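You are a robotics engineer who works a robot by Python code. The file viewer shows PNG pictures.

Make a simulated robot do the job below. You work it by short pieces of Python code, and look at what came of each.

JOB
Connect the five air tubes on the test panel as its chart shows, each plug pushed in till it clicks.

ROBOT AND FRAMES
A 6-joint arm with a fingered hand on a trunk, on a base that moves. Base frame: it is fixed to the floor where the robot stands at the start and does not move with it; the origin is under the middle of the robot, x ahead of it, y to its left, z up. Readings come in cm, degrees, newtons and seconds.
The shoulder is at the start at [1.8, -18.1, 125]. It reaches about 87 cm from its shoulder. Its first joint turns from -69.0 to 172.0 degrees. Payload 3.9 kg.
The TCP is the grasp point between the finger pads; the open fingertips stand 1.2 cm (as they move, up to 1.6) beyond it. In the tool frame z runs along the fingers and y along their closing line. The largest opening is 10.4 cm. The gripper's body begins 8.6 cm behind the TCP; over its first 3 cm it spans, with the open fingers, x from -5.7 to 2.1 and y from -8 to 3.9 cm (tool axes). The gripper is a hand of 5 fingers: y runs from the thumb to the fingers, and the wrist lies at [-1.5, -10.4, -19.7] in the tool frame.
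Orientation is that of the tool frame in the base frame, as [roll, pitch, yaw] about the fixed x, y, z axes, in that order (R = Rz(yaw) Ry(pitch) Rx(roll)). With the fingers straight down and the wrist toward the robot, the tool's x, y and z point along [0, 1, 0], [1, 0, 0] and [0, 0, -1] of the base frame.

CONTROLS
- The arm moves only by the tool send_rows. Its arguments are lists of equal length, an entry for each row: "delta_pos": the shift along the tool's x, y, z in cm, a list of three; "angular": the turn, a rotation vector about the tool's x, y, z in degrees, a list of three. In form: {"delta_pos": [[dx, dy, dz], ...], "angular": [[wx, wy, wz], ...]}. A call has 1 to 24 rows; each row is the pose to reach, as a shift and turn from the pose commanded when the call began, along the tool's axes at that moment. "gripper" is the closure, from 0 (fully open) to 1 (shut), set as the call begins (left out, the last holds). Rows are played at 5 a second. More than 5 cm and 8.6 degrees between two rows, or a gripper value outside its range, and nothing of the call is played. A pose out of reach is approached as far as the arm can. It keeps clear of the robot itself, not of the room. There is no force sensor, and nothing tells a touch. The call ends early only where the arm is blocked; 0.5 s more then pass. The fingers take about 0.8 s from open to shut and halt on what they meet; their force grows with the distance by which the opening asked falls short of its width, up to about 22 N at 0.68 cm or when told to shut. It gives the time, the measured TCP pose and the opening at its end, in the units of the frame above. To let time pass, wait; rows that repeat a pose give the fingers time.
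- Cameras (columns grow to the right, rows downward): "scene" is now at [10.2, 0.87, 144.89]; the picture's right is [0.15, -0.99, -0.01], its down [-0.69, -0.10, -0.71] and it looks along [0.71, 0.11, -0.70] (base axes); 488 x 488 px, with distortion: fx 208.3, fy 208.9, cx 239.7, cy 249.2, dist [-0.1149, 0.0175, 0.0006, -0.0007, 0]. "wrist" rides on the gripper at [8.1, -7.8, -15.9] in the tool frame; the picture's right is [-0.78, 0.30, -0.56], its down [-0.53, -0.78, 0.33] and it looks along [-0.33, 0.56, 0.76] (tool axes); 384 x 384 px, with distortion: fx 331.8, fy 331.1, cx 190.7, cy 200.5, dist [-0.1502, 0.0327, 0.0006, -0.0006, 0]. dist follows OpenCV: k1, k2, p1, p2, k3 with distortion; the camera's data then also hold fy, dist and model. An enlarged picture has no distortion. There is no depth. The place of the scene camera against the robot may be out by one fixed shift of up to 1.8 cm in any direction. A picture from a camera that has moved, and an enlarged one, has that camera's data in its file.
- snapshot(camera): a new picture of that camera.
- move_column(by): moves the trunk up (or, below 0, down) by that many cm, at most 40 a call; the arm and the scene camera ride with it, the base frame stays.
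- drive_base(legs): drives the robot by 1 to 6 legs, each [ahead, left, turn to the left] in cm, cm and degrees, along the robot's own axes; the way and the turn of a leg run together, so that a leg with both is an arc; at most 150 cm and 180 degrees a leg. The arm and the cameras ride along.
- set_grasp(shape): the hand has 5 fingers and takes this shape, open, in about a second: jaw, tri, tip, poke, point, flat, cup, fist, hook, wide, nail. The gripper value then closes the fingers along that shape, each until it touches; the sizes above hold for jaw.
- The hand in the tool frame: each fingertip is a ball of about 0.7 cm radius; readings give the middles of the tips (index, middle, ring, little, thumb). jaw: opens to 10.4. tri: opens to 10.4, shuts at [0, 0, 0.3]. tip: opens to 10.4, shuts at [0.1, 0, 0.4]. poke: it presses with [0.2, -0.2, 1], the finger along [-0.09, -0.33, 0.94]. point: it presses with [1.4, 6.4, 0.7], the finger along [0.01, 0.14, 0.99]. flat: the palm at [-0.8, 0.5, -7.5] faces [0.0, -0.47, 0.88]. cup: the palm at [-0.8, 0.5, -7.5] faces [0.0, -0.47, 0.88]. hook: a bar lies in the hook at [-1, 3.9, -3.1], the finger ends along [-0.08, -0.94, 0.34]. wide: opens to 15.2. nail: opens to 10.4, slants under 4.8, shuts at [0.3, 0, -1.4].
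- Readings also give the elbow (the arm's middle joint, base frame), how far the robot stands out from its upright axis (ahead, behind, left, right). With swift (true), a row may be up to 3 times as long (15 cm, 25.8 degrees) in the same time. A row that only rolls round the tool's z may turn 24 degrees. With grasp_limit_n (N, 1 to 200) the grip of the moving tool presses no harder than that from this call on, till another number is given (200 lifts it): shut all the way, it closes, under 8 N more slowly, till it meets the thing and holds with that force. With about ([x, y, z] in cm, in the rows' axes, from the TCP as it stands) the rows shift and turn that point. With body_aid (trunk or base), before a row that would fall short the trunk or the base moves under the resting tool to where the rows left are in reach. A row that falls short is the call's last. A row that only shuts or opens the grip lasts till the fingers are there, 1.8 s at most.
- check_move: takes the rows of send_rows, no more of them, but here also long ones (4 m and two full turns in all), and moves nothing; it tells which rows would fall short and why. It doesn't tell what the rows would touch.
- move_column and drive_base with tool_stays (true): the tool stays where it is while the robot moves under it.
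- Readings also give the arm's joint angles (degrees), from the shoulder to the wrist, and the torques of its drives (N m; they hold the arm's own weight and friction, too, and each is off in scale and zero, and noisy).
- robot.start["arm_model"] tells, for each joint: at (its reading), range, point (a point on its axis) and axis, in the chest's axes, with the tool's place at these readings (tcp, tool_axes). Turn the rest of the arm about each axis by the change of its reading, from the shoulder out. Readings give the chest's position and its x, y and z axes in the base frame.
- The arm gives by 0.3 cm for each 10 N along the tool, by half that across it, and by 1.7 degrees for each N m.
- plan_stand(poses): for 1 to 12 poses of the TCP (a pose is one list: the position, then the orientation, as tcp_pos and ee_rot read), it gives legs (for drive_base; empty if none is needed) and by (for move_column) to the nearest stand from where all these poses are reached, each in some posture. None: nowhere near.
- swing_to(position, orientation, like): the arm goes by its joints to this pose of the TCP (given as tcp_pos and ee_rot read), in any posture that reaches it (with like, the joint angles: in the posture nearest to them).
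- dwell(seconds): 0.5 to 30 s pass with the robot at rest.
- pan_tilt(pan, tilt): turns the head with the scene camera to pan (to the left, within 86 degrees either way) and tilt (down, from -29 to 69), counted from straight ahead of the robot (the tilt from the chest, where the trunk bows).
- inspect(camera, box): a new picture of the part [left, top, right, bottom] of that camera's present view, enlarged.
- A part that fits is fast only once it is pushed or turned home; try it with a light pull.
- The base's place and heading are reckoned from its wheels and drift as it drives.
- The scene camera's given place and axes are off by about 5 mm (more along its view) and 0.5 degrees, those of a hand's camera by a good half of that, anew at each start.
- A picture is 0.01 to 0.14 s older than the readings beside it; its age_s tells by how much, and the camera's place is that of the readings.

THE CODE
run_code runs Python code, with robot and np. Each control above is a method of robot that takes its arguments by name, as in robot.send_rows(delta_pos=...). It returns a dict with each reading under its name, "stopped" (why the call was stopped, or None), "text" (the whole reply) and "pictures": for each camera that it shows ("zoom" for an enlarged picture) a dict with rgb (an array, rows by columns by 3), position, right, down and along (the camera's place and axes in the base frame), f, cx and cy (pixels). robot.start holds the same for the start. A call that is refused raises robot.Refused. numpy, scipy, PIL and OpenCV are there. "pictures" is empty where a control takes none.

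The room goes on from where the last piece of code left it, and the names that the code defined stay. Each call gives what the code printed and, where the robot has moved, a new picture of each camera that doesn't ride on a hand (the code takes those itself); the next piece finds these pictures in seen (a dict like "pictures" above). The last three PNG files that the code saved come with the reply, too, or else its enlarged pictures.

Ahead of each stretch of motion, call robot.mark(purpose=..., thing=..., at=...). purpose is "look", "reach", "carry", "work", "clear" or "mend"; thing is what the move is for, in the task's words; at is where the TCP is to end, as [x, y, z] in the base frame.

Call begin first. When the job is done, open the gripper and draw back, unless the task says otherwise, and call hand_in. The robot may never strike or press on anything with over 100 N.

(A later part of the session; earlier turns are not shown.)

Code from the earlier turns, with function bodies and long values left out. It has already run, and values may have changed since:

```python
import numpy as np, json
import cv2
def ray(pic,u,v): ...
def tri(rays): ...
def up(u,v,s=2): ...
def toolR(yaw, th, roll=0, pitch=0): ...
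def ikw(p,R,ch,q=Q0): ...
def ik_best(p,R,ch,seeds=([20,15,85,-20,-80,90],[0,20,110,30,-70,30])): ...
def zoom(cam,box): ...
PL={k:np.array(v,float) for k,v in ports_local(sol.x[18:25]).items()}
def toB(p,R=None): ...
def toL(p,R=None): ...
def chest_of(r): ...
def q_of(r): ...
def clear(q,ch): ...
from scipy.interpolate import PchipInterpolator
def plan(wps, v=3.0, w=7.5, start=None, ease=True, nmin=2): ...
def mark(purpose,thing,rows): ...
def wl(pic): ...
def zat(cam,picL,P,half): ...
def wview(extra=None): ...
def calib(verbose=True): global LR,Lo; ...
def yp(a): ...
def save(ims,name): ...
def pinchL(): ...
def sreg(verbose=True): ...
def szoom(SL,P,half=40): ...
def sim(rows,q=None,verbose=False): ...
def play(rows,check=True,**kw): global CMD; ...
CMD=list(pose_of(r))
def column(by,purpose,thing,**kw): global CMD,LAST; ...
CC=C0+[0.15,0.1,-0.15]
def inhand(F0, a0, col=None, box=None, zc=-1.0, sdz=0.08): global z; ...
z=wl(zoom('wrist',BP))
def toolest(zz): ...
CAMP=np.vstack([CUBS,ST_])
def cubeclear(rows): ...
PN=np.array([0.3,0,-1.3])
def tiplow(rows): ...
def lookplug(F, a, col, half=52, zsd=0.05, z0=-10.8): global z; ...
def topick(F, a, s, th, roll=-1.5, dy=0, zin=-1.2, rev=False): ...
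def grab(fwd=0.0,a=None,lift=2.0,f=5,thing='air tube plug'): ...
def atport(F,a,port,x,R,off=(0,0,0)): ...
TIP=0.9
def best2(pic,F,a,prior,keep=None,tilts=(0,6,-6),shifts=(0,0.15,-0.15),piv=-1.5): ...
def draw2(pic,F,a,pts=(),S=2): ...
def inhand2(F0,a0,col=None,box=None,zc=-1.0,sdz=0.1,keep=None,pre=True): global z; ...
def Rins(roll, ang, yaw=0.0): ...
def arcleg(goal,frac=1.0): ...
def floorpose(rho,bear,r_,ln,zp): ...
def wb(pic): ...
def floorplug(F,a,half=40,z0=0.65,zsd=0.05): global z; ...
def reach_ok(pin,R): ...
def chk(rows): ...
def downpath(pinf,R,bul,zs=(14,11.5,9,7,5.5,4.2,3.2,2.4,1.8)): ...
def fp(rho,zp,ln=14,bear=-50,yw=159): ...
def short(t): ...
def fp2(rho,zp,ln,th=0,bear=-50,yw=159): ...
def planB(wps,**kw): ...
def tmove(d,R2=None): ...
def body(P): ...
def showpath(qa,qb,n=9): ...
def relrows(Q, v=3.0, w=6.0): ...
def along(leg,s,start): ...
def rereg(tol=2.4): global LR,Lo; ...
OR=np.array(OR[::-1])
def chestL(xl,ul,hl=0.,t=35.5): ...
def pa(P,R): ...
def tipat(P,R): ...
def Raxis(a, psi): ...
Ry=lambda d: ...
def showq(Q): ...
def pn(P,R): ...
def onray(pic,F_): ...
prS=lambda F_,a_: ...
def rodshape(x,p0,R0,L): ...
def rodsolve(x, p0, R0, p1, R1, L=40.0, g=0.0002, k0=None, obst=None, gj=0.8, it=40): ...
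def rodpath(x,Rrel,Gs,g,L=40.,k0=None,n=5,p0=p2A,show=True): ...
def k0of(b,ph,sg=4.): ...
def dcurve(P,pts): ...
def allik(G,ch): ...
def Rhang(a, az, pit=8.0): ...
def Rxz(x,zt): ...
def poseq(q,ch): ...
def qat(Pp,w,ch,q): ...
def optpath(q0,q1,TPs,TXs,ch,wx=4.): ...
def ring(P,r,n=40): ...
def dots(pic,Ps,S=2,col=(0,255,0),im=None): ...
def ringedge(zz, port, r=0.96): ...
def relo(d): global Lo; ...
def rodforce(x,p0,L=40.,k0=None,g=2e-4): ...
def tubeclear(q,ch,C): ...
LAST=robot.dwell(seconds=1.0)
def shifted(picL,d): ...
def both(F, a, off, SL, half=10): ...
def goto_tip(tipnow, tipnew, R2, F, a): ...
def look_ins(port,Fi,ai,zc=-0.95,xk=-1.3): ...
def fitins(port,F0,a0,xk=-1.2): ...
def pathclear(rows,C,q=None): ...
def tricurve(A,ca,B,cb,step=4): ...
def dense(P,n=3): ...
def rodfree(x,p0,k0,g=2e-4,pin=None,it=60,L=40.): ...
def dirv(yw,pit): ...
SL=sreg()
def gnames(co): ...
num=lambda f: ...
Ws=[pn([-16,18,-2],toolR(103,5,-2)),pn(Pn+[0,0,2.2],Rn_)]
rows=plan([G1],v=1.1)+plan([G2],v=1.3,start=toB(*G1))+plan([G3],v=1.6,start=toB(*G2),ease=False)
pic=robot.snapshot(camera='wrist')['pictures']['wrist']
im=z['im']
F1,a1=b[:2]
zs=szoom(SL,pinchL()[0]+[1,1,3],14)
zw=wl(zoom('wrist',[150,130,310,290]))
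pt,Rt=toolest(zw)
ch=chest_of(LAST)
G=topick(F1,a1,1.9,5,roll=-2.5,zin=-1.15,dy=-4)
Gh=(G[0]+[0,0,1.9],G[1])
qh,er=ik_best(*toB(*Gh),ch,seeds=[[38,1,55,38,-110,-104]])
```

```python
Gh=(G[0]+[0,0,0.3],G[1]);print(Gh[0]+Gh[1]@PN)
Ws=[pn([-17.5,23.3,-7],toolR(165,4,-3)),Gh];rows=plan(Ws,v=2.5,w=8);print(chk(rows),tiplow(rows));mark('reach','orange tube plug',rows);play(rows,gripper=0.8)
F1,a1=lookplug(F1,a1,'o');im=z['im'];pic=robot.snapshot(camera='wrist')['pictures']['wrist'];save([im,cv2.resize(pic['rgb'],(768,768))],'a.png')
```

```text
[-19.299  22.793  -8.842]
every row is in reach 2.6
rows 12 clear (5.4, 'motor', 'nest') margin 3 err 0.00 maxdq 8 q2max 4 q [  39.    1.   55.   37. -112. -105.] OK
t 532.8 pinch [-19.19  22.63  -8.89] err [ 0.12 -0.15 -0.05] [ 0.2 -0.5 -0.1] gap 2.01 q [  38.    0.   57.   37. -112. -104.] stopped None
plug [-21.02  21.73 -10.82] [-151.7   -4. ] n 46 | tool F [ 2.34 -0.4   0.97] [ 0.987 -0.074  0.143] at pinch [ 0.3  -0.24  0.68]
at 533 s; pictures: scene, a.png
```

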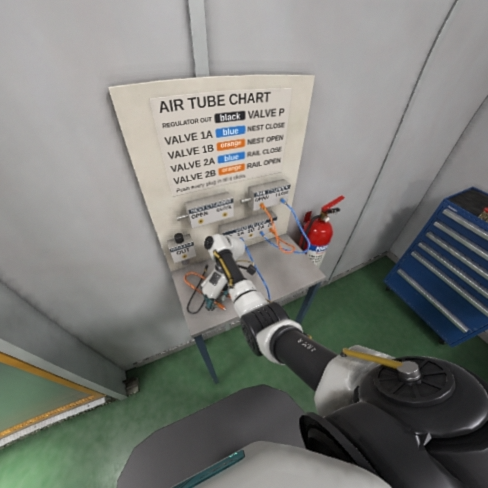

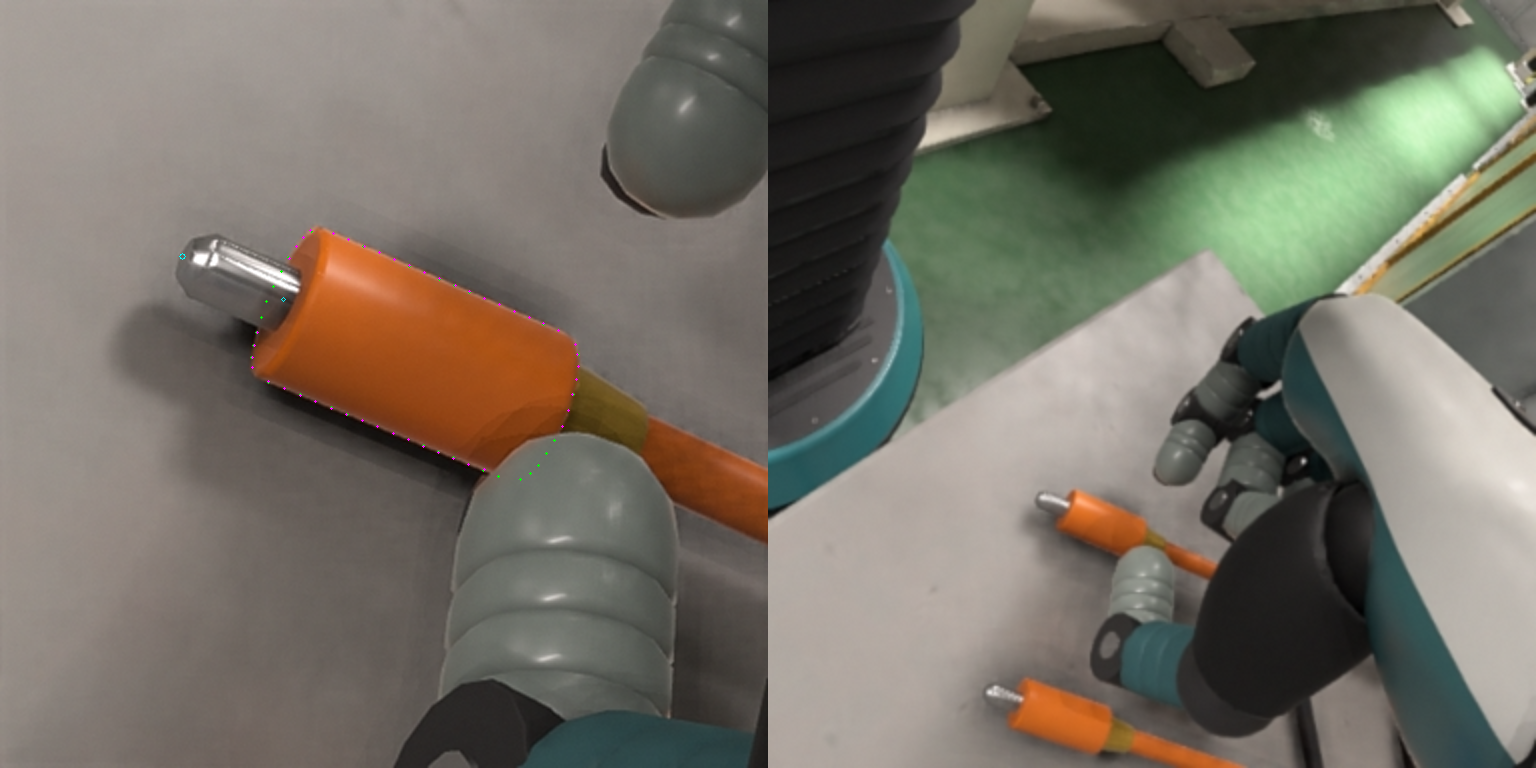

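```python
G=topick(F1,a1,1.9,5,roll=-2.5,zin=-1.17,dy=-2);print(G[0]+G[1]@PN);rows=plan([G],v=0.9);print(chk(rows));play(rows,check=False)
r=grab(lift=1.3,f=7,thing='orange tube plug to 1B')
Fi,ai=inhand2(np.array([2.25,-0.2,-0.9]),[1,0,0.1],col='o',zc=-1.1,sdz=0.2);save([z['im']],'a.png')
```

```text
[-19.529  22.561 -10.706]
every row is in reach
t 533.9 pinch [-19.59  22.42 -10.76] err [-0.06 -0.14 -0.05] [-0.1 -0.3 -0.1] gap 2.02 q [  39.    0.   51.   35. -109. -109.] stopped None
t 535.8 pinch [-19.6   22.39 -10.82] err [-0.06 -0.17 -0.11] [-0.1 -0.3 -0.1] gap 0.84 q [  39.    0.   50.   35. -109. -109.] stopped None
t 536.9 pinch [-19.52  22.46  -9.39] err [ 0.01 -0.11  0.02] [-0.3 -0.1  0. ] gap 0.83 q [  38.    0.   55.   36. -112. -107.] stopped None
[[0.32, 1.0, -1.41], [0.27, -1.35, -1.64]]
hand F [ 2.11 -0.17 -0.99] [ 0.995 -0.053  0.09 ] score 99 zc -1.14 | tip by cam [-21.68  21.05  -9.52] by tcp [-21.87  21.06  -9.55] by cmd [-21.88  21.16  -9.57] [-150.8   -0.4]
at 537 s; pictures: scene, a.png
```

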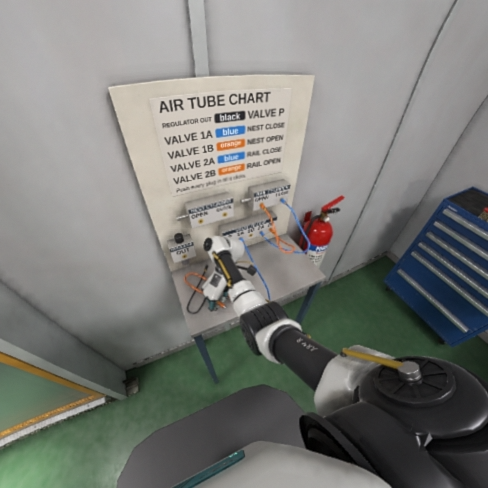

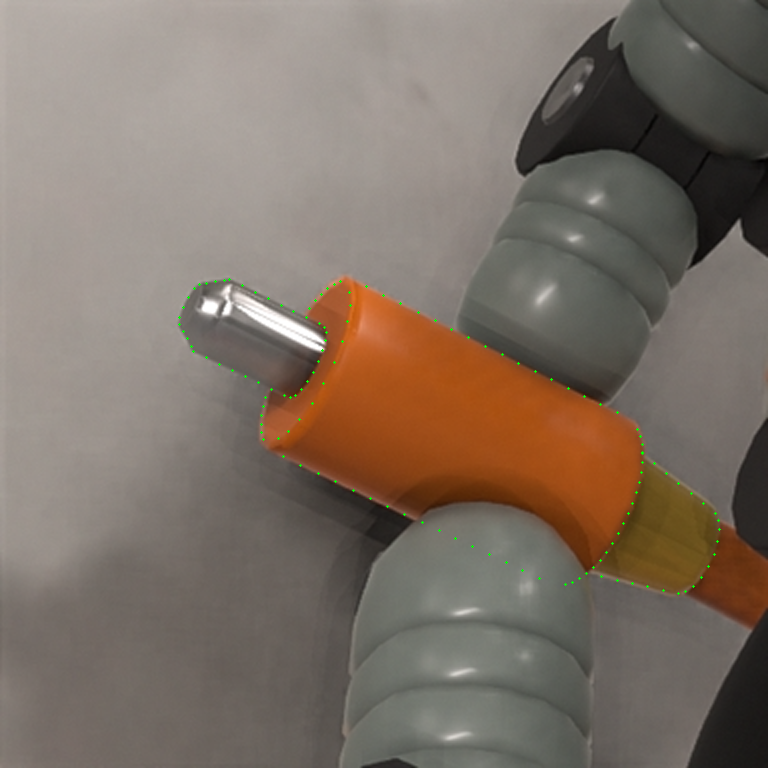

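```python
q0=ikw(*CMD,ch,q_of(LAST))[0];Gm=pn([-18.5,24,9],toolR(95,32,0));qm,er=ik_best(*toB(*Gm),ch,seeds=[[15,7,121,35,-92,15]]);print(qm.round(0),er)
TPs=np.array([poseq(q0,ch)[0],(-21,22.3,-7),(-22,23,-4),(-22,24,-1),(-21.5,25,2),(-20.5,25,5),(-19.5,24.5,7.3),(-18.5,24,9)]);TXs=np.array([dirv(y_,p_) for y_,p_ in [(206,5),(196,10),(183,16),(168,22),(152,26),(134,29),(115,31),(95,32)]])
CQ=optpath(q0,qm,TPs,TXs,ch,wx=6)
for q in CQ:
    p,R=poseq(q,ch);print(p.round(0),q.round(0),np.round(yp(R[:,0])),'roll %.0f'%np.degrees(np.arcsin(-R[2,1])),clear(q,ch),tubeclear(q,ch,OR))
Qd=PchipInterpolator(np.arange(len(CQ)),CQ)(np.linspace(0,len(CQ)-1,400));rows,Qs=relrows(Qd,v=2.4,w=7);print(len(rows),chk(rows))
```

```text
[ 14.   6. 120.  34. -92.  21.] 9.656491653808817e-05
[-20.  23.  -9.] [  39.    1.   53.   36. -112. -107.] [-154.    5.] roll -2 (np.float64(5.3), 'motor', 'nest') (9.9, 'wrist')
[-20.  22.  -8.] [  30.    8.   68.   57. -107.  -86.] [-173.    5.] roll -12 (np.float64(6.9), 'thumb', 'table') (3.6, 'motor')
[-22.  23.  -4.] [  25.   12.   79.   68. -105.  -67.] [177.  13.] roll -16 (np.float64(10.1), 'thumb', 'table') (2.8, 'motor')
[-22.  24.  -1.] [  23.   13.   88.   71. -103.  -48.] [166.  21.] roll -14 (np.float64(12.5), 'motor', 'plugRO') (4.2, 'wrist')
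[-22.  25.   2.] [  21.   13.   97.   67. -100.  -30.] [152.  26.] roll -9 (np.float64(14.4), 'wrist', 'plugRO') (6.8, 'wrist')
[-20.  25.   5.] [ 20.  12. 106.  59. -98. -11.] [134.  28.] roll -4 (np.float64(14.5), 'little', 'reg') (10.1, 'wrist')
[-19.  25.   7.] [ 17.  10. 113.  47. -95.   5.] [115.  29.] roll -1 (np.float64(14.4), 'knuckle', 'nest') (13.4, 'wrist')
[-19.  24.   9.] [ 14.   6. 120.  34. -92.  21.] [95. 32.] roll 0 (np.float64(14.0), 'knuckle', 'nest') (16.4, 'wrist')
18 every row is in reach
at 537 s; pictures: scene
```

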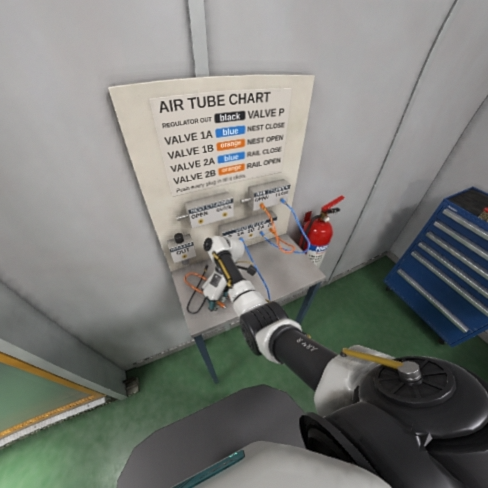

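```python
mark('carry','orange tube plug to 1B',rows);play(rows,grasp_limit_n=9)
Fi,ai=inhand2(Fi,ai,col='o',zc=-1.1,sdz=0.2);im1=z['im'];SL=sreg();zz=szoom(SL,[-14,18,-4],56);pic=robot.snapshot(camera='wrist')['pictures']['wrist']
save([cv2.resize(im1,(512,512)),cv2.resize(pic['rgb'],(512,512)),cv2.resize(zz['rgb'],(900,900))],'a.png')
```

```text
rows 18 clear (5.7, 'little', 'table') margin 4 err 0.00 maxdq 10 q2max 13 q [ 15.   6. 119.  34. -92.  21.] OK
t 541.2 pinch [-18.05  24.04   8.95] err [-0.02 -0.16 -0.15] [-0.2 -0.1 -0.1] gap 0.69 q [ 15.   4. 119.  32. -93.  21.] stopped None
hand F [ 2.14 -0.19 -1.11] [ 0.999 -0.033  0.016] score 92 zc -1.14 | tip by cam [-18.4   26.27  10.32] by tcp [-18.48  26.45  10.23] by cmd [-18.45  26.6   10.38] [97.1 30.9]
scene reg ['NC', 'NO', 'REG'] [-0.05 -0.07  0.16] [0.14 0.03 0.18] rms 0.65
at 543 s; pictures: scene, a.png
```

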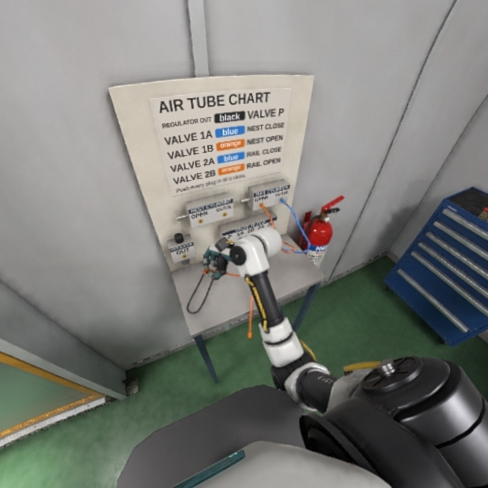

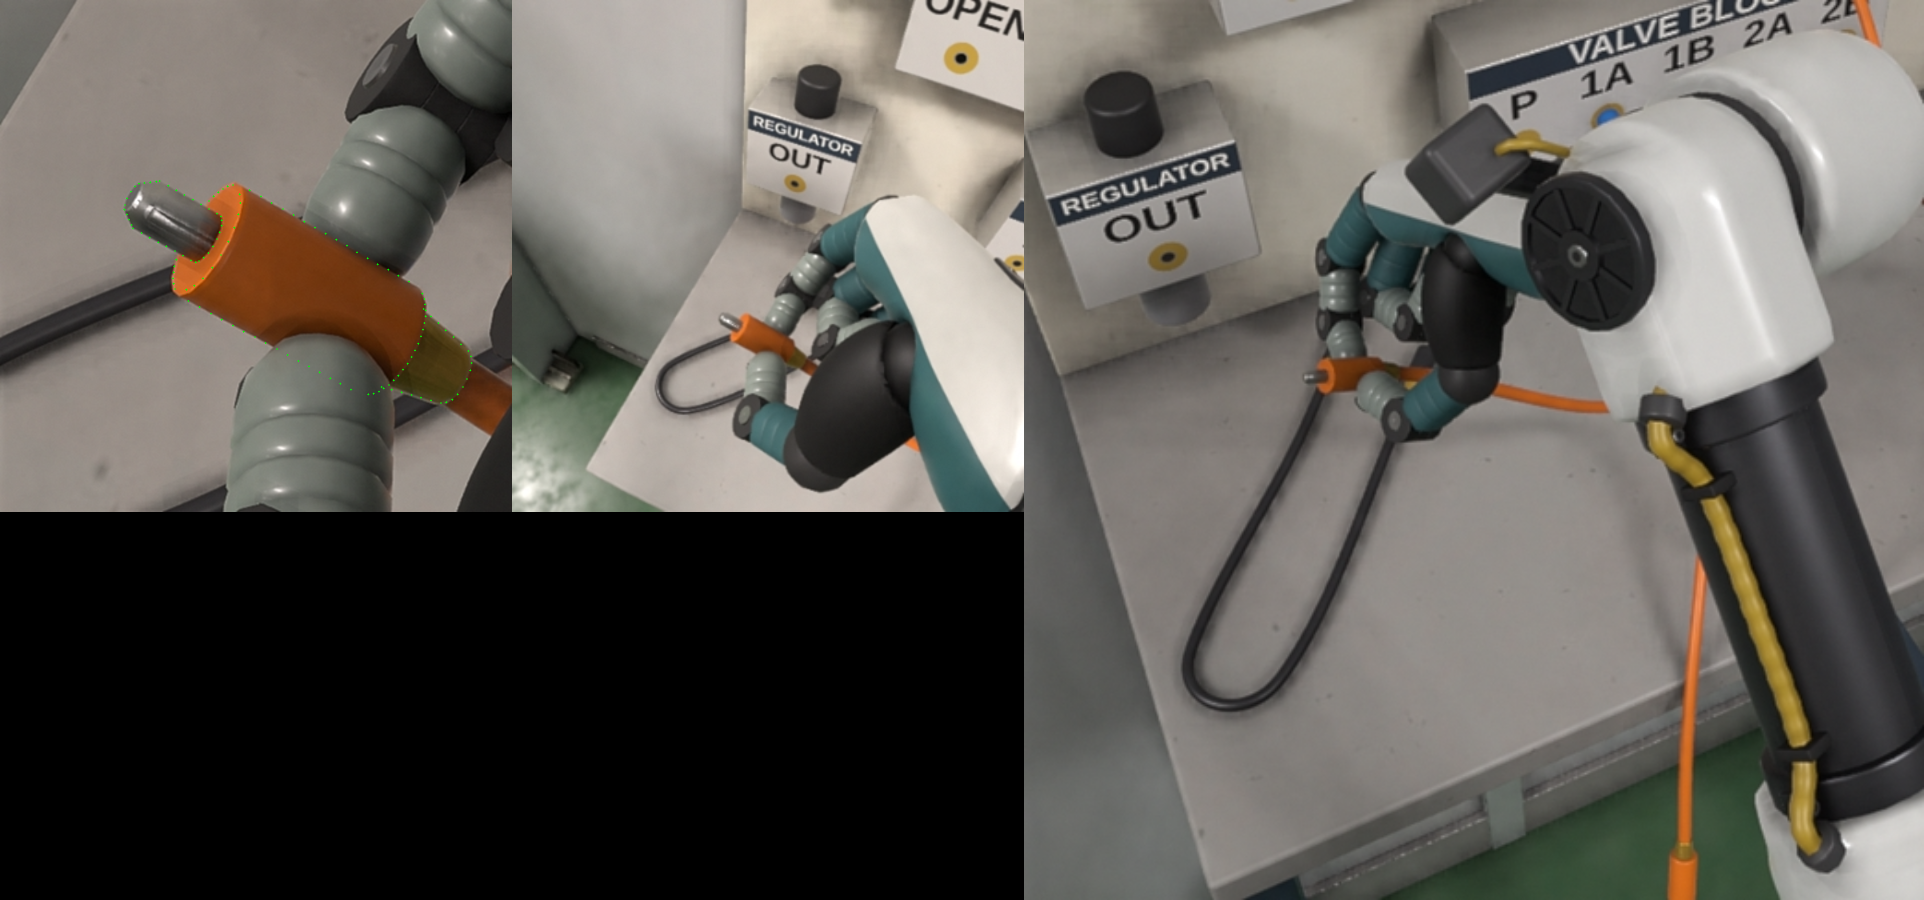

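```python
FING=np.array([[0.5,3.97,-3.5,0.85],[0.5,3.0,-2.75,0.8],[0.5,2.1,-2.0,0.8],[-1.2,3.7,-3.5,0.85],[-2.9,3.5,-3.7,0.85],[0.7,3.6,-5.2,0.9]])
def fingclear(G,port):
    Pf=G[0]+FING[:,:3]@G[1].T-PL[port];x_=np.clip(Pf[:,0],-8,-0.1);r_=np.where(x_>-2.5,0.64,np.where(x_>-3.2,0.45,0.3))
    return round(float((np.linalg.norm(Pf-np.c_[x_,0*x_,np.minimum(0,(x_+1)*0.07)],axis=1)-r_-FING[:,3]).min()),2)
PS=np.array([0.4,-0.2,-1.1])
for rl in (4,6,8,10,12,14,16):
    print(rl,[(l,round(cubeclear([toB(PL['1B']+[x_,0,0]-Rins(rl,l)@PS,Rins(rl,l)) for x_ in (-1.8,-2.5,-3.5,-5)])[0],1),min(fingclear((PL['1B']+[x_,0,0]-Rins(rl,l)@PS,Rins(rl,l)),'2A') for x_ in (-1.8,-2.6))) for l in (11,14,17)],cubeclear([toB(PL['1B']+[-1.8,0,0]-Rins(rl,14)@PS,Rins(rl,14))])[1])
```

```text
4 [(11, -1.2, 0.66), (14, -1.2, 0.66), (17, -1.2, 0.65)] nest
6 [(11, -0.6, 0.55), (14, -0.5, 0.55), (17, -0.5, 0.53)] nest
8 [(11, 0.1, 0.39), (14, 0.1, 0.38), (17, 0.1, 0.36)] nest
10 [(11, 0.1, 0.23), (14, 0.8, 0.22), (17, 0.8, 0.2)] nest
12 [(11, 0.1, 0.06), (14, 0.7, 0.05), (17, 0.9, 0.03)] rod1
14 [(11, 0.1, -0.1), (14, 0.6, -0.11), (17, 0.8, -0.13)] rod1
16 [(11, 0.1, -0.27), (14, 0.5, -0.28), (17, 0.8, -0.3)] rod1
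at 543 s; pictures: none, as the robot has not moved
```

```python
Ws=[pn([-15.5,19,10.5],toolR(52,33,0)),pn([-13,10,9],toolR(14,31,3)),pn([-10,3.2,4],toolR(2,24,7))]
rows=plan(Ws,v=2.6,w=7);print(chk(rows),cubeclear(rows),pathclear(rows,OR));mark('carry','orange tube plug to 1B',rows);play(rows)
Fi,ai=inhand2(Fi,ai,col='o',zc=-1.1,sdz=0.2);im1=z['im'];pic=wview();calib();SL=sreg();zz=szoom(SL,[-18,10,-6],56)
save([cv2.resize(im1,(512,512)),cv2.resize(pic['rgb'],(512,512)),cv2.resize(zz['rgb'],(900,900))],'a.png')
```

```text
would fall short: row 8, 9, 10, 11, 12 (row 8: the arm would meet the robot's body; short by 1.4 cm and 7.0 degrees; another posture of the arm reaches the last pose; with body_aid the robot looks for a place from which the rows are in reach) (7.7508104701864315, 'nest') ((1.1, 'knuckle'), (1.1, 'knuckle'))
rows 17 clear (7.1, 'cam', 'nest') margin 13 err 0.00 maxdq 7 q2max 4 q [ 27.   4.  85. -25. -89.  92.] OK
t 544.5 pinch [-15.46  18.81  10.42] err [-5.42 15.8   6.47] [ -3.8 -11.8  48.4] gap 0.69 q [ 13. -10. 120. -10. -84.  45.] stopped None
clock: 544.5
tcp_pos: [54.38, 27.13, 106.57]
ee_rot: [179.8, -33.5, 45.2]
finger_gap: 0.69
shape: nail
fingertips: [[0.25, 1.05, -1.44], [-0.77, -0.16, -5.84], [-2.46, -0.51, -6.58], [-3.71, -0.57, -7.13], [0.33, -1.24, -1.49]]
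joint angles: [13.4, -9.5, 0.0, 119.9, -9.9, -84.5, 44.9]
joint torques:
Traceback (most recent call last):
  File "code404", line 2, in <module>
    rows=plan(Ws,v=2.6,w=7);print(chk(rows),cubeclear(rows),pathclear(rows,OR));mark('carry','orange tube plug to 1B',rows);play(rows)
                                                                                                                            ~~~~^^^^^^
  File "code49", line 19, in play
    if np.linalg.norm(p-CMD[0])>1.5 or np.linalg.norm(logR(R@CMD[1].T))>0.06: CMD=[p,R];print(r['text'][:300]);raise RuntimeError('fell short')
                                                                                                               ^^^^^^^^^^^^^^^^^^^^^^^^^^^^^^^^
RuntimeError: fell short
at 545 s; pictures: scene
```

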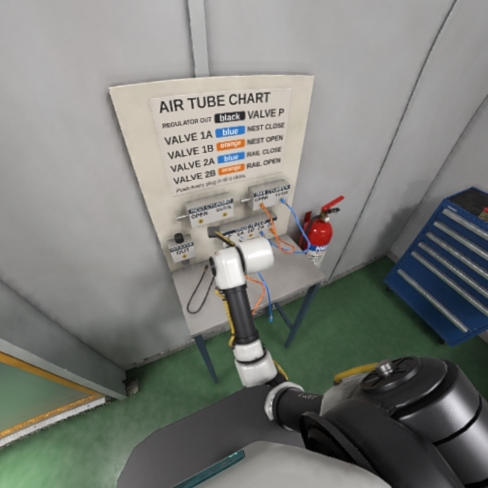

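```python
def go(rows,purpose=None,thing=None,**kw):
    t=chk(rows[:24])
    if not t.startswith('every row'): raise RuntimeError(t)
    if purpose: mark(purpose,thing,rows)
    return play(rows,**kw)
Fi,ai=inhand2(Fi,ai,col='o',zc=-1.1,sdz=0.2);im1=z['im'];zz=szoom(SL,[-20,14,-8],50);pic=robot.snapshot(camera='wrist')['pictures']['wrist']
save([cv2.resize(pic['rgb'],(640,640)),cv2.resize(zz['rgb'],(900,900))],'a.png')
Ws=[pn([-14,12,10],toolR(44,30,0)),pn([-12.5,6,8],toolR(20,28,4)),pn([-10,2.8,3.5],toolR(3,23,8))]
rows=plan(Ws,v=2.6,w=7);print(chk(rows),cubeclear(rows),pathclear(rows,OR));q=sim(rows)
```

```text
hand F [ 2.13 -0.16 -1.19] [ 0.998 -0.014 -0.06 ] score 84 zc -1.08 | tip by cam [-14.07  20.45  11.94] by tcp [-14.15  20.73  11.87] by cmd [-14.15  20.73  11.87] [52.3 36.6]
every row is in reach (7.4275311122013346, 'nest') ((0.6, 'knuckle'), (0.6, 'knuckle'))
rows 10 clear (6.8, 'cam', 'nest') margin 18 err 0.00 maxdq 8 q2max 6 q [ 27.   6.  84. -23. -89.  91.] OK
at 546 s; pictures: scene, a.png
```

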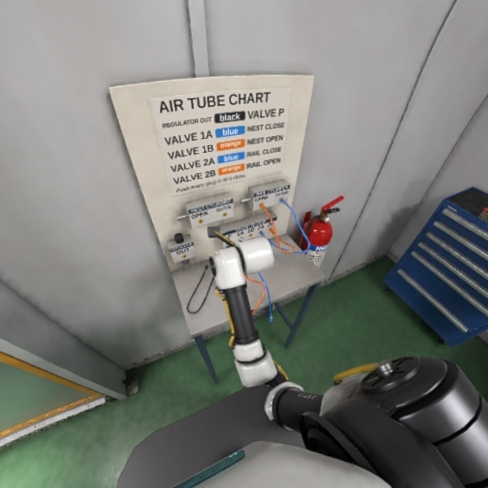

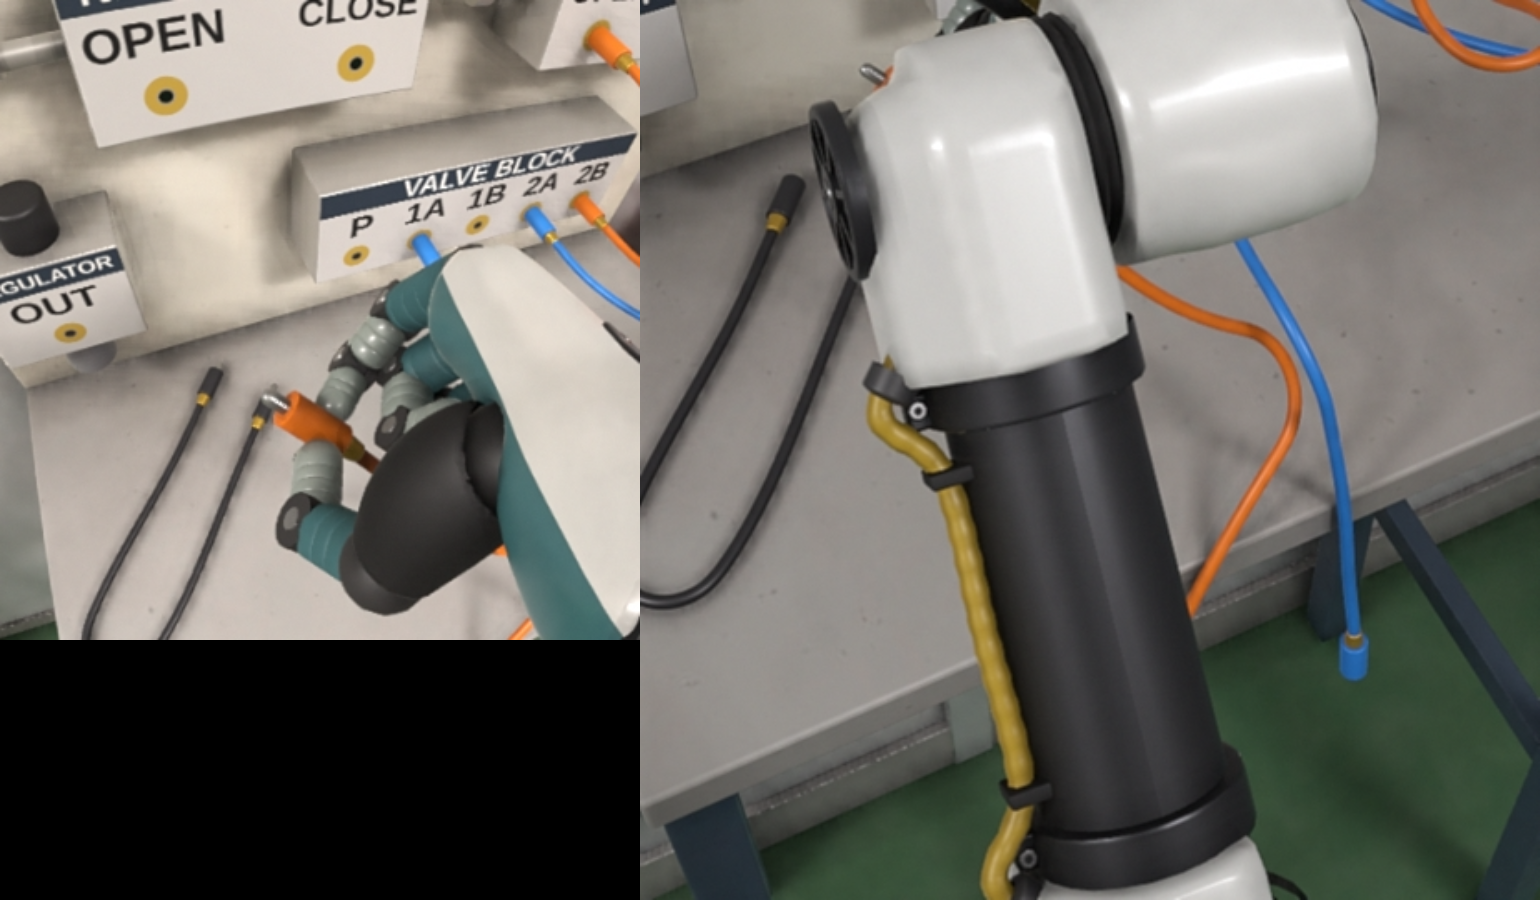

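```python
pic=wview();calib();SL=sreg()
rows=plan(Ws,v=2.6,w=7);go(rows,'carry','orange tube plug to 1B')
Fi,ai=inhand2(Fi,ai,col='o',zc=-1.1,sdz=0.2);im1=z['im'];pic=wview();calib();zz=szoom(SL,[-18,10,-6],56)
save([cv2.resize(im1,(512,512)),cv2.resize(pic['rgb'],(512,512)),cv2.resize(zz['rgb'],(900,900))],'a.png')
```

```text
ports seen ['P', '1B', 'REG', 'NO', 'NC']
views 22 rms 0.41 dt [-0.082 -0.377 -0.255] [0.04  0.03  0.037] dr [-0.376 -0.069 -0.044] s 0.0028 
 Lo [67.501  6.56  97.334] [0.086 0.06  0.066] [ 0.204 -0.076 -6.59 ] last e [-0.021 -0.046 -0.002] [ 0.11  -0.079 -0.122]
scene reg ['1B', 'NC', 'NO', 'REG'] [0.11 0.09 0.18] [0.12 0.05 0.41] rms 1.02
rows 10 clear (6.8, 'cam', 'nest') margin 18 err 0.00 maxdq 8 q2max 5 q [ 27.   5.  84. -23. -89.  91.] OK
t 548.3 pinch [-9.99  2.97  3.47] err [ 0.01  0.16 -0.03] [-0.4 -0.1 -0.2] gap 0.69 q [ 27.   4.  84. -25. -89.  91.] stopped None
hand F [ 2.17 -0.12 -1.32] [ 0.993  0.014 -0.12 ] score 96 zc -1.11 | tip by cam [-7.5   2.91  4.8 ] by tcp [-7.5   3.04  4.67] by cmd [-7.5   2.87  4.7 ] [-2.6 29.3]
ports seen ['1B']
views 23 rms 0.41 dt [-0.086 -0.376 -0.254] [0.039 0.029 0.036] dr [-0.38  -0.071 -0.035] s 0.0025 
 Lo [67.467  6.569 97.335] [0.068 0.051 0.065] [ 0.21  -0.074 -6.621] last e [ 0.015 -0.001  0.006] [-0.007 -0.033  0.012]
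at 550 s; pictures: scene, a.png
```

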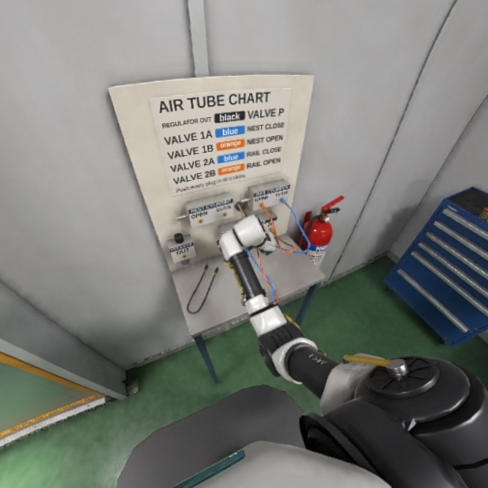

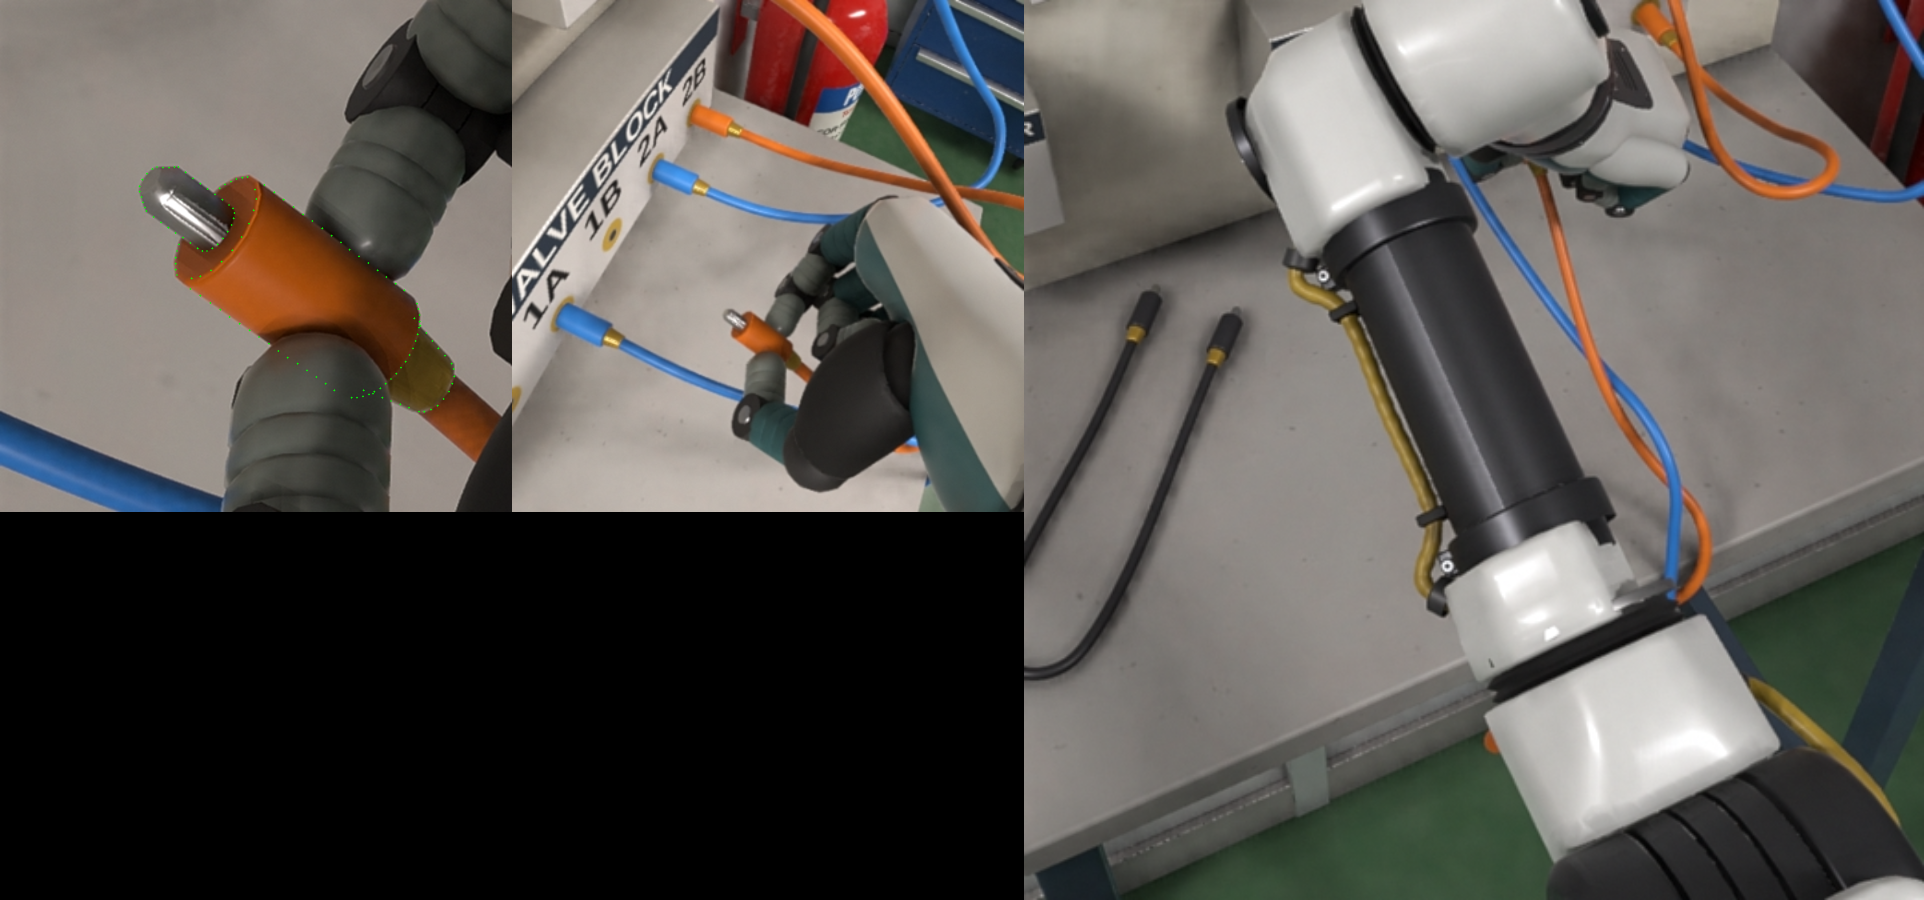

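```python
Rn=Rins(10.5,13,0);G=atport(Fi,ai,'1B',-2.3,Rn,off=(0,-0.1,0));print(G[0]+G[1]@PS)
rows=plan([pn([-7.5,0.8,0.6],Rins(10,17,0)),G],v=1.8,w=5);print(cubeclear(rows),pathclear(rows,OR),min(fingclear(toL(*r_),'2A') for r_ in rows));go(rows,'carry','orange tube plug to 1B')
Fi,ai=inhand2(Fi,ai,col='o',zc=-1.1,sdz=0.15);im1=z['im'];print(LAST['fingertips'])
pic=robot.snapshot(camera='wrist')['pictures']['wrist'];W_=wl(pic);z1=wl(zat('wrist',W_,PL['1B'],32));print('cam',W_['position']);off=ringedge(z1,'1B')
save([cv2.resize(im1,(640,640)),cv2.resize(dots(z1,ring(PL['1B'],0.94)),(640,640)),cv2.resize(pic['rgb'],(640,640))],'a.png')
```

```text
[-4.826  0.157 -0.883]
(0.7476784075025993, 'nest') ((0.3, 'palm'), (0.7, 'palm')) -0.08
rows 5 clear (-0.0, 'cam', 'nest') margin 26 err 0.00 maxdq 10 q2max 7 q [ 43.   7.  52. -21. -82.  92.] OK
t 551.3 pinch [-5.21  0.   -0.84] err [-0.25  0.08 -0.09] [ 0.3  0.2 -0.1] gap 0.68 q [ 42.   7.  54. -21. -84.  92.] stopped None
hand F [ 2.15 -0.09 -1.21] [ 0.994  0.031 -0.1  ] score 91 zc -1.04 | tip by cam [-2.63 -0.05 -0.19] by tcp [-2.53 -0.06 -0.24] by cmd [-2.29 -0.13 -0.14] [-5.6 17.8]
[[0.42, 0.89, -1.34], [-0.77, -0.16, -5.84], [-2.46, -0.51, -6.58], [-3.71, -0.57, -7.13], [0.33, -1.24, -1.49]]
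cam [-0.526  4.59  16.561]
1B n 621 offset at model distance [-0.238  0.123 -0.039] radius at that distance 0.837 view [ 0.02 -0.26 -0.97]
at 552 s; pictures: scene, a.png
```

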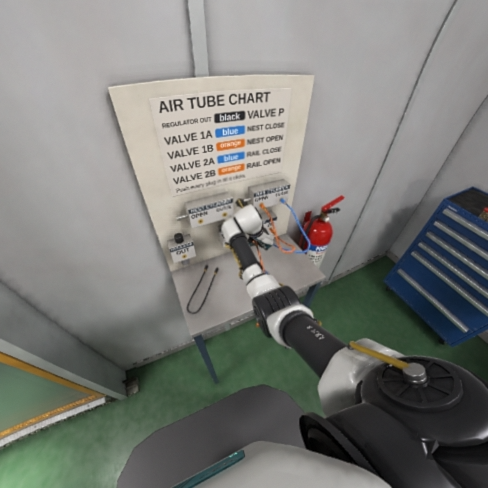

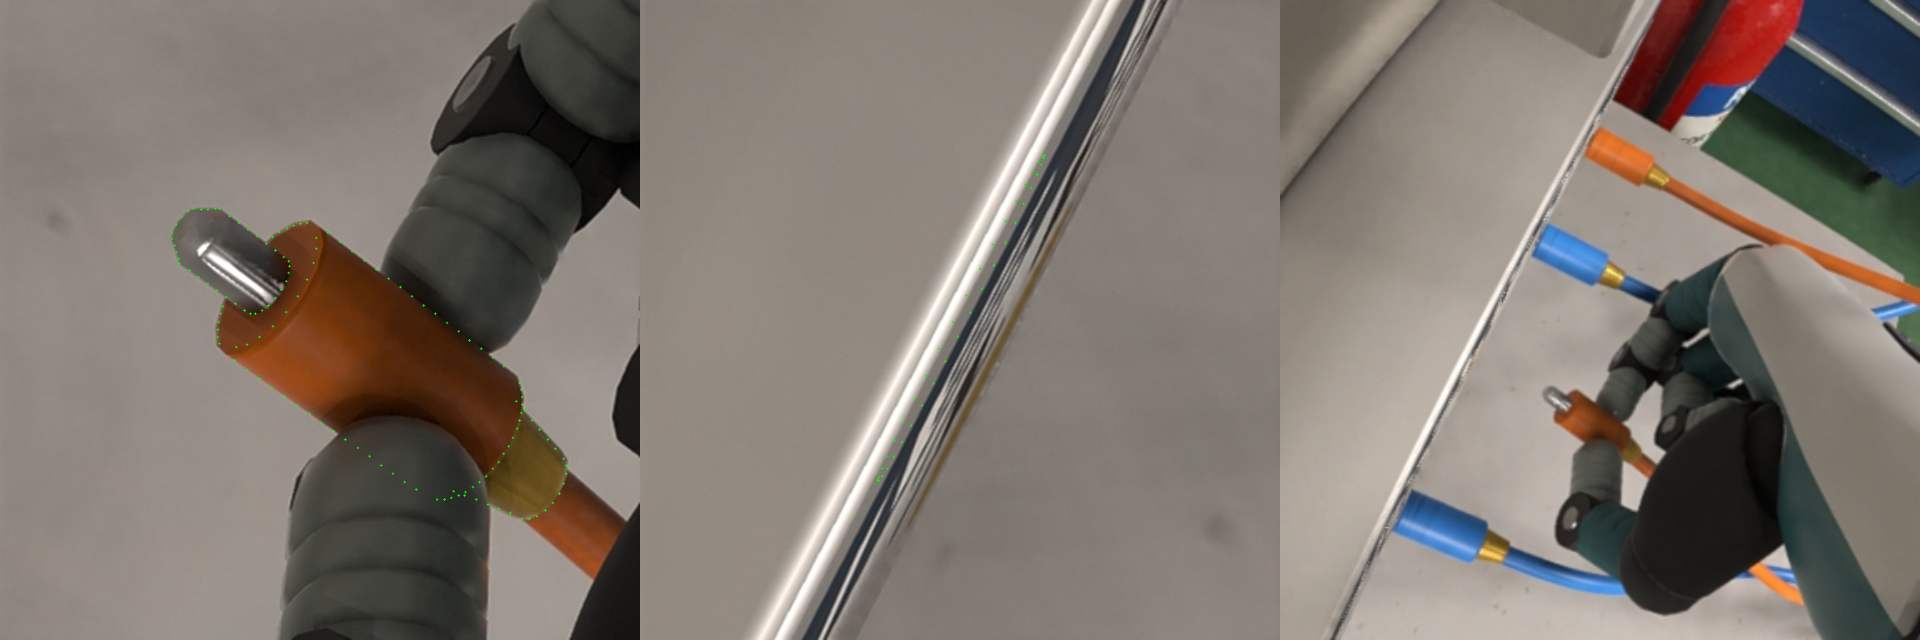

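```python
def neigh(W_,names,extra=None):
    A=[];b=[]
    for k_ in names:
        z3=wl(zat('wrist',W_,PL[k_]+[-1.5,0,0],40));best=None
        for du in (0,0.2,-0.2):
            F0=PL[k_]+[-0.1+neigh.dx,du,0];r_=best2(z3,F0,np.array([1,0,0.04]),lambda F,a:np.r_[(F-F0)/[0.4,0.4,0.05],(a[2]-0.04)/0.03],keep=lambda k,P_,u:P_[0]<-0.5,tilts=(0,),shifts=(0,0.15,-0.15))
            if best is None or r_[2]>best[2]: best=r_
        F3,a3,sc,E=best;v=F3-W_['position'];v/=np.linalg.norm(v);print(k_,(F3-PL[k_]).round(2),np.round(yp(a3),1),round(sc));M=np.eye(3)-np.outer(v,v);A.append(M);b.append(M@(F3-PL[k_]-[-0.07,0,0]))
    o=np.linalg.lstsq(np.vstack(A),np.concatenate(b),rcond=None)[0];print('panel offset in this picture',o.round(3),'resid',(np.vstack(A)@o-np.concatenate(b)).round(2));return o
neigh.dx=-0.2;o=neigh(W_,['1A','2A','2B'])
```

```text
1A [-0.25  0.15 -0.04] [0.6 6.4] 52
2A [-0.28  0.13 -0.08] [4.2 6.3] 56
2B [-0.33  0.14 -0.03] [0.8 1. ] 54
panel offset in this picture [-0.219  0.151 -0.031] resid [-0.04  0.   -0.   -0.   -0.    0.    0.04  0.   -0.  ]
at 552 s; pictures: 1806_zoom.png, 1807_zoom.png, 1808_zoom.png
```

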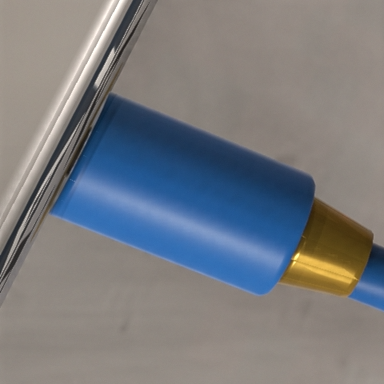

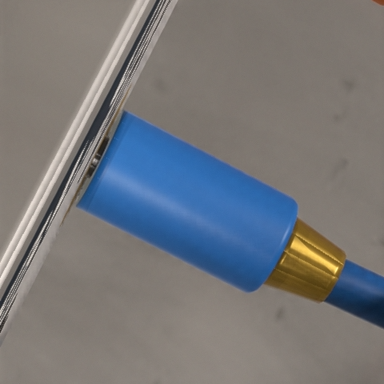

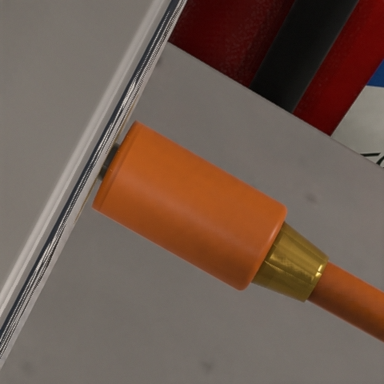

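```python
tipnow=np.array([-2.40,-0.19,-0.16])
for rl,l,y_ in [(10,10,-2),(10,8.5,-2),(9.5,8,-2),(10,7,-3),(9,8,-1),(11,7,-4)]:
    R_=Rins(rl,l,y_);G=atport(Fi,ai,'1B',0.15,R_,off=(0,0,0.05));print(rl,l,y_,np.round(yp(R_@ai),1),(G[0]+R_@PS).round(2),cubeclear([toB(*G)]),fingclear(G,'2A'))
```

```text
10 10 -2 [-2.7 15.5] [-2.43  0.16 -0.58] (0.3259051644955546, 'nest') -0.07
10 8.5 -2 [-2.4 14.1] [-2.44  0.15 -0.52] (0.23018618111050237, 'panel') -0.01
9.5 8 -2 [-2.1 13.6] [-2.45  0.14 -0.5 ] (0.08125951475650961, 'panel') 0.05
10 7 -3 [-1.1 12.8] [-2.46  0.09 -0.46] (-0.06601307613588236, 'panel') -0.16
9 8 -1 [-3.  13.5] [-2.45  0.18 -0.49] (-0.0664796366124003, 'panel') 0.12
11 7 -4 [-0.3 12.9] [-2.46  0.06 -0.47] (0.08489727512036804, 'panel') -0.27
at 552 s; pictures: none, as the robot has not moved
```

```python
G=goto_tip(PL['1B']+tipnow,PL['1B']+[-0.3,0,0.05],Rins(10,9,-2),Fi,ai);rows=plan([G],v=0.9,w=3);print(cubeclear(rows));go(rows,'carry','orange tube plug to 1B')
Fi,ai=inhand2(Fi,ai,col='o',zc=-1.04,sdz=0.1,keep=lambda k,P_,u:(P_[...,0]<-1.3));im1=z['im'];print(LAST['fingertips'])
pic=robot.snapshot(camera='wrist')['pictures']['wrist'];W_=wl(pic);print('cam',W_['position'])
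save([im1,cv2.resize(dots(W_,[PL[k_]+[-3.2,0,-0.1] for k_ in ('1A','2A','2B')]),(768,768))],'a.png')
```

```text
(0.2412641002580047, 'nest')
rows 4 clear (-0.5, 'cam', 'nest') margin 19 err 0.01 maxdq 5 q2max 7 q [ 51.   7.  39. -22. -79.  90.] OK
t 553.5 pinch [-2.99  0.06 -0.31] err [-0.09  0.08  0.06] [ 0.2 -0.  -0.4] gap 0.73 q [ 51.   6.  39. -22. -80.  90.] stopped None
hand F [ 2.1  -0.06 -1.12] [ 0.994  0.027 -0.104] score 43 zc -0.95 | tip by cam [-0.39 -0.1   0.04] by tcp [-0.32  0.11  0.04] by cmd [-0.23  0.06 -0.02] [-2.7 14.7]
[[0.42, 0.89, -1.34], [-0.77, -0.16, -5.84], [-2.46, -0.51, -6.58], [-3.71, -0.57, -7.13], [0.33, -1.24, -1.49]]
cam [ 2.53   4.869 16.662]
at 558 s; pictures: scene, a.png
```

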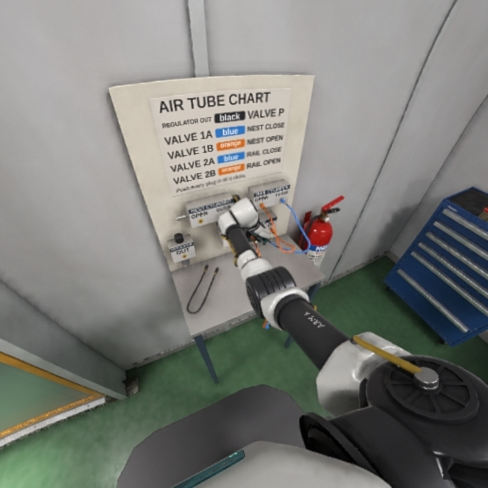

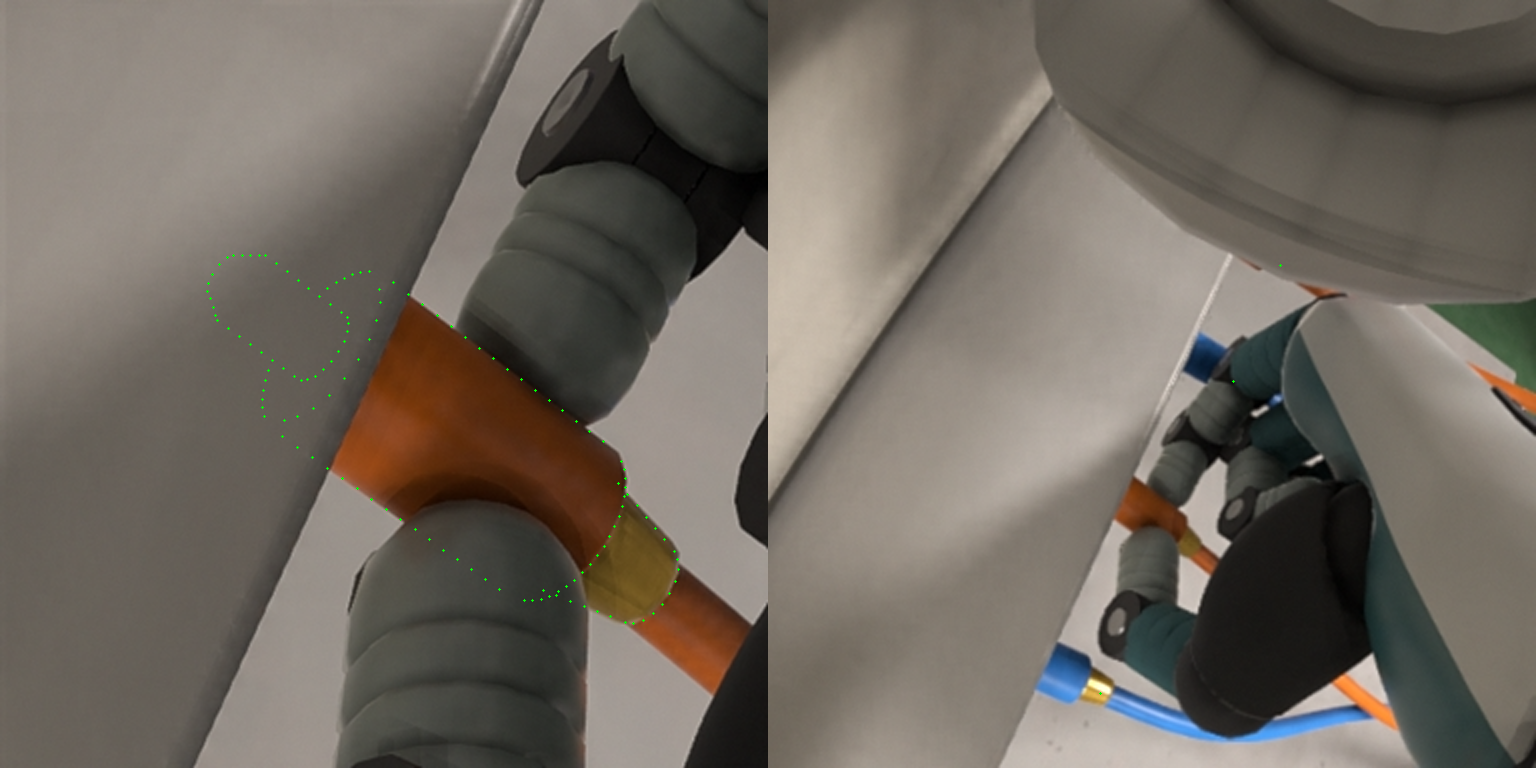

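```python
def refplug(W_,port,Fref,aref,xk=-1.6):
    z3=wl(zat('wrist',W_,PL[port]+[-2.4,0,0],30));F0=PL[port]+np.array(Fref);best=None
    for d_ in ([0,0,0],[-0.15,0.12,0],[0.15,-0.12,0],[-0.15,-0.12,0],[0.15,0.12,0]):
        r_=best2(z3,F0+d_,aref,lambda F,a:np.r_[(F-F0)/[0.4,0.4,0.04],(a-aref)/0.012],keep=lambda k,P_,u:P_[0]<xk,tilts=(0,),shifts=(0,))
        if best is None or r_[2]>best[2]: best=r_
    o=(best[0]-2.4*best[1])-(F0-2.4*aref);print(port,'offset',o.round(2),round(best[2]));refplug.im=draw2(z3,*best[:2]);return o
o=refplug(W_,'1A',[-0.03,0,0],dirv(0.6,6.4));pt,Rt=inhand.pose;print('tip',(pt+Rt@(Fi+TIP*ai)-o).round(2));save([refplug.im],'a.png')
```

```text
1A offset [-0.18 -0.05  0.05] 38
tip [-0.21 -0.06 -0.02]
at 562 s; pictures: a.png
```

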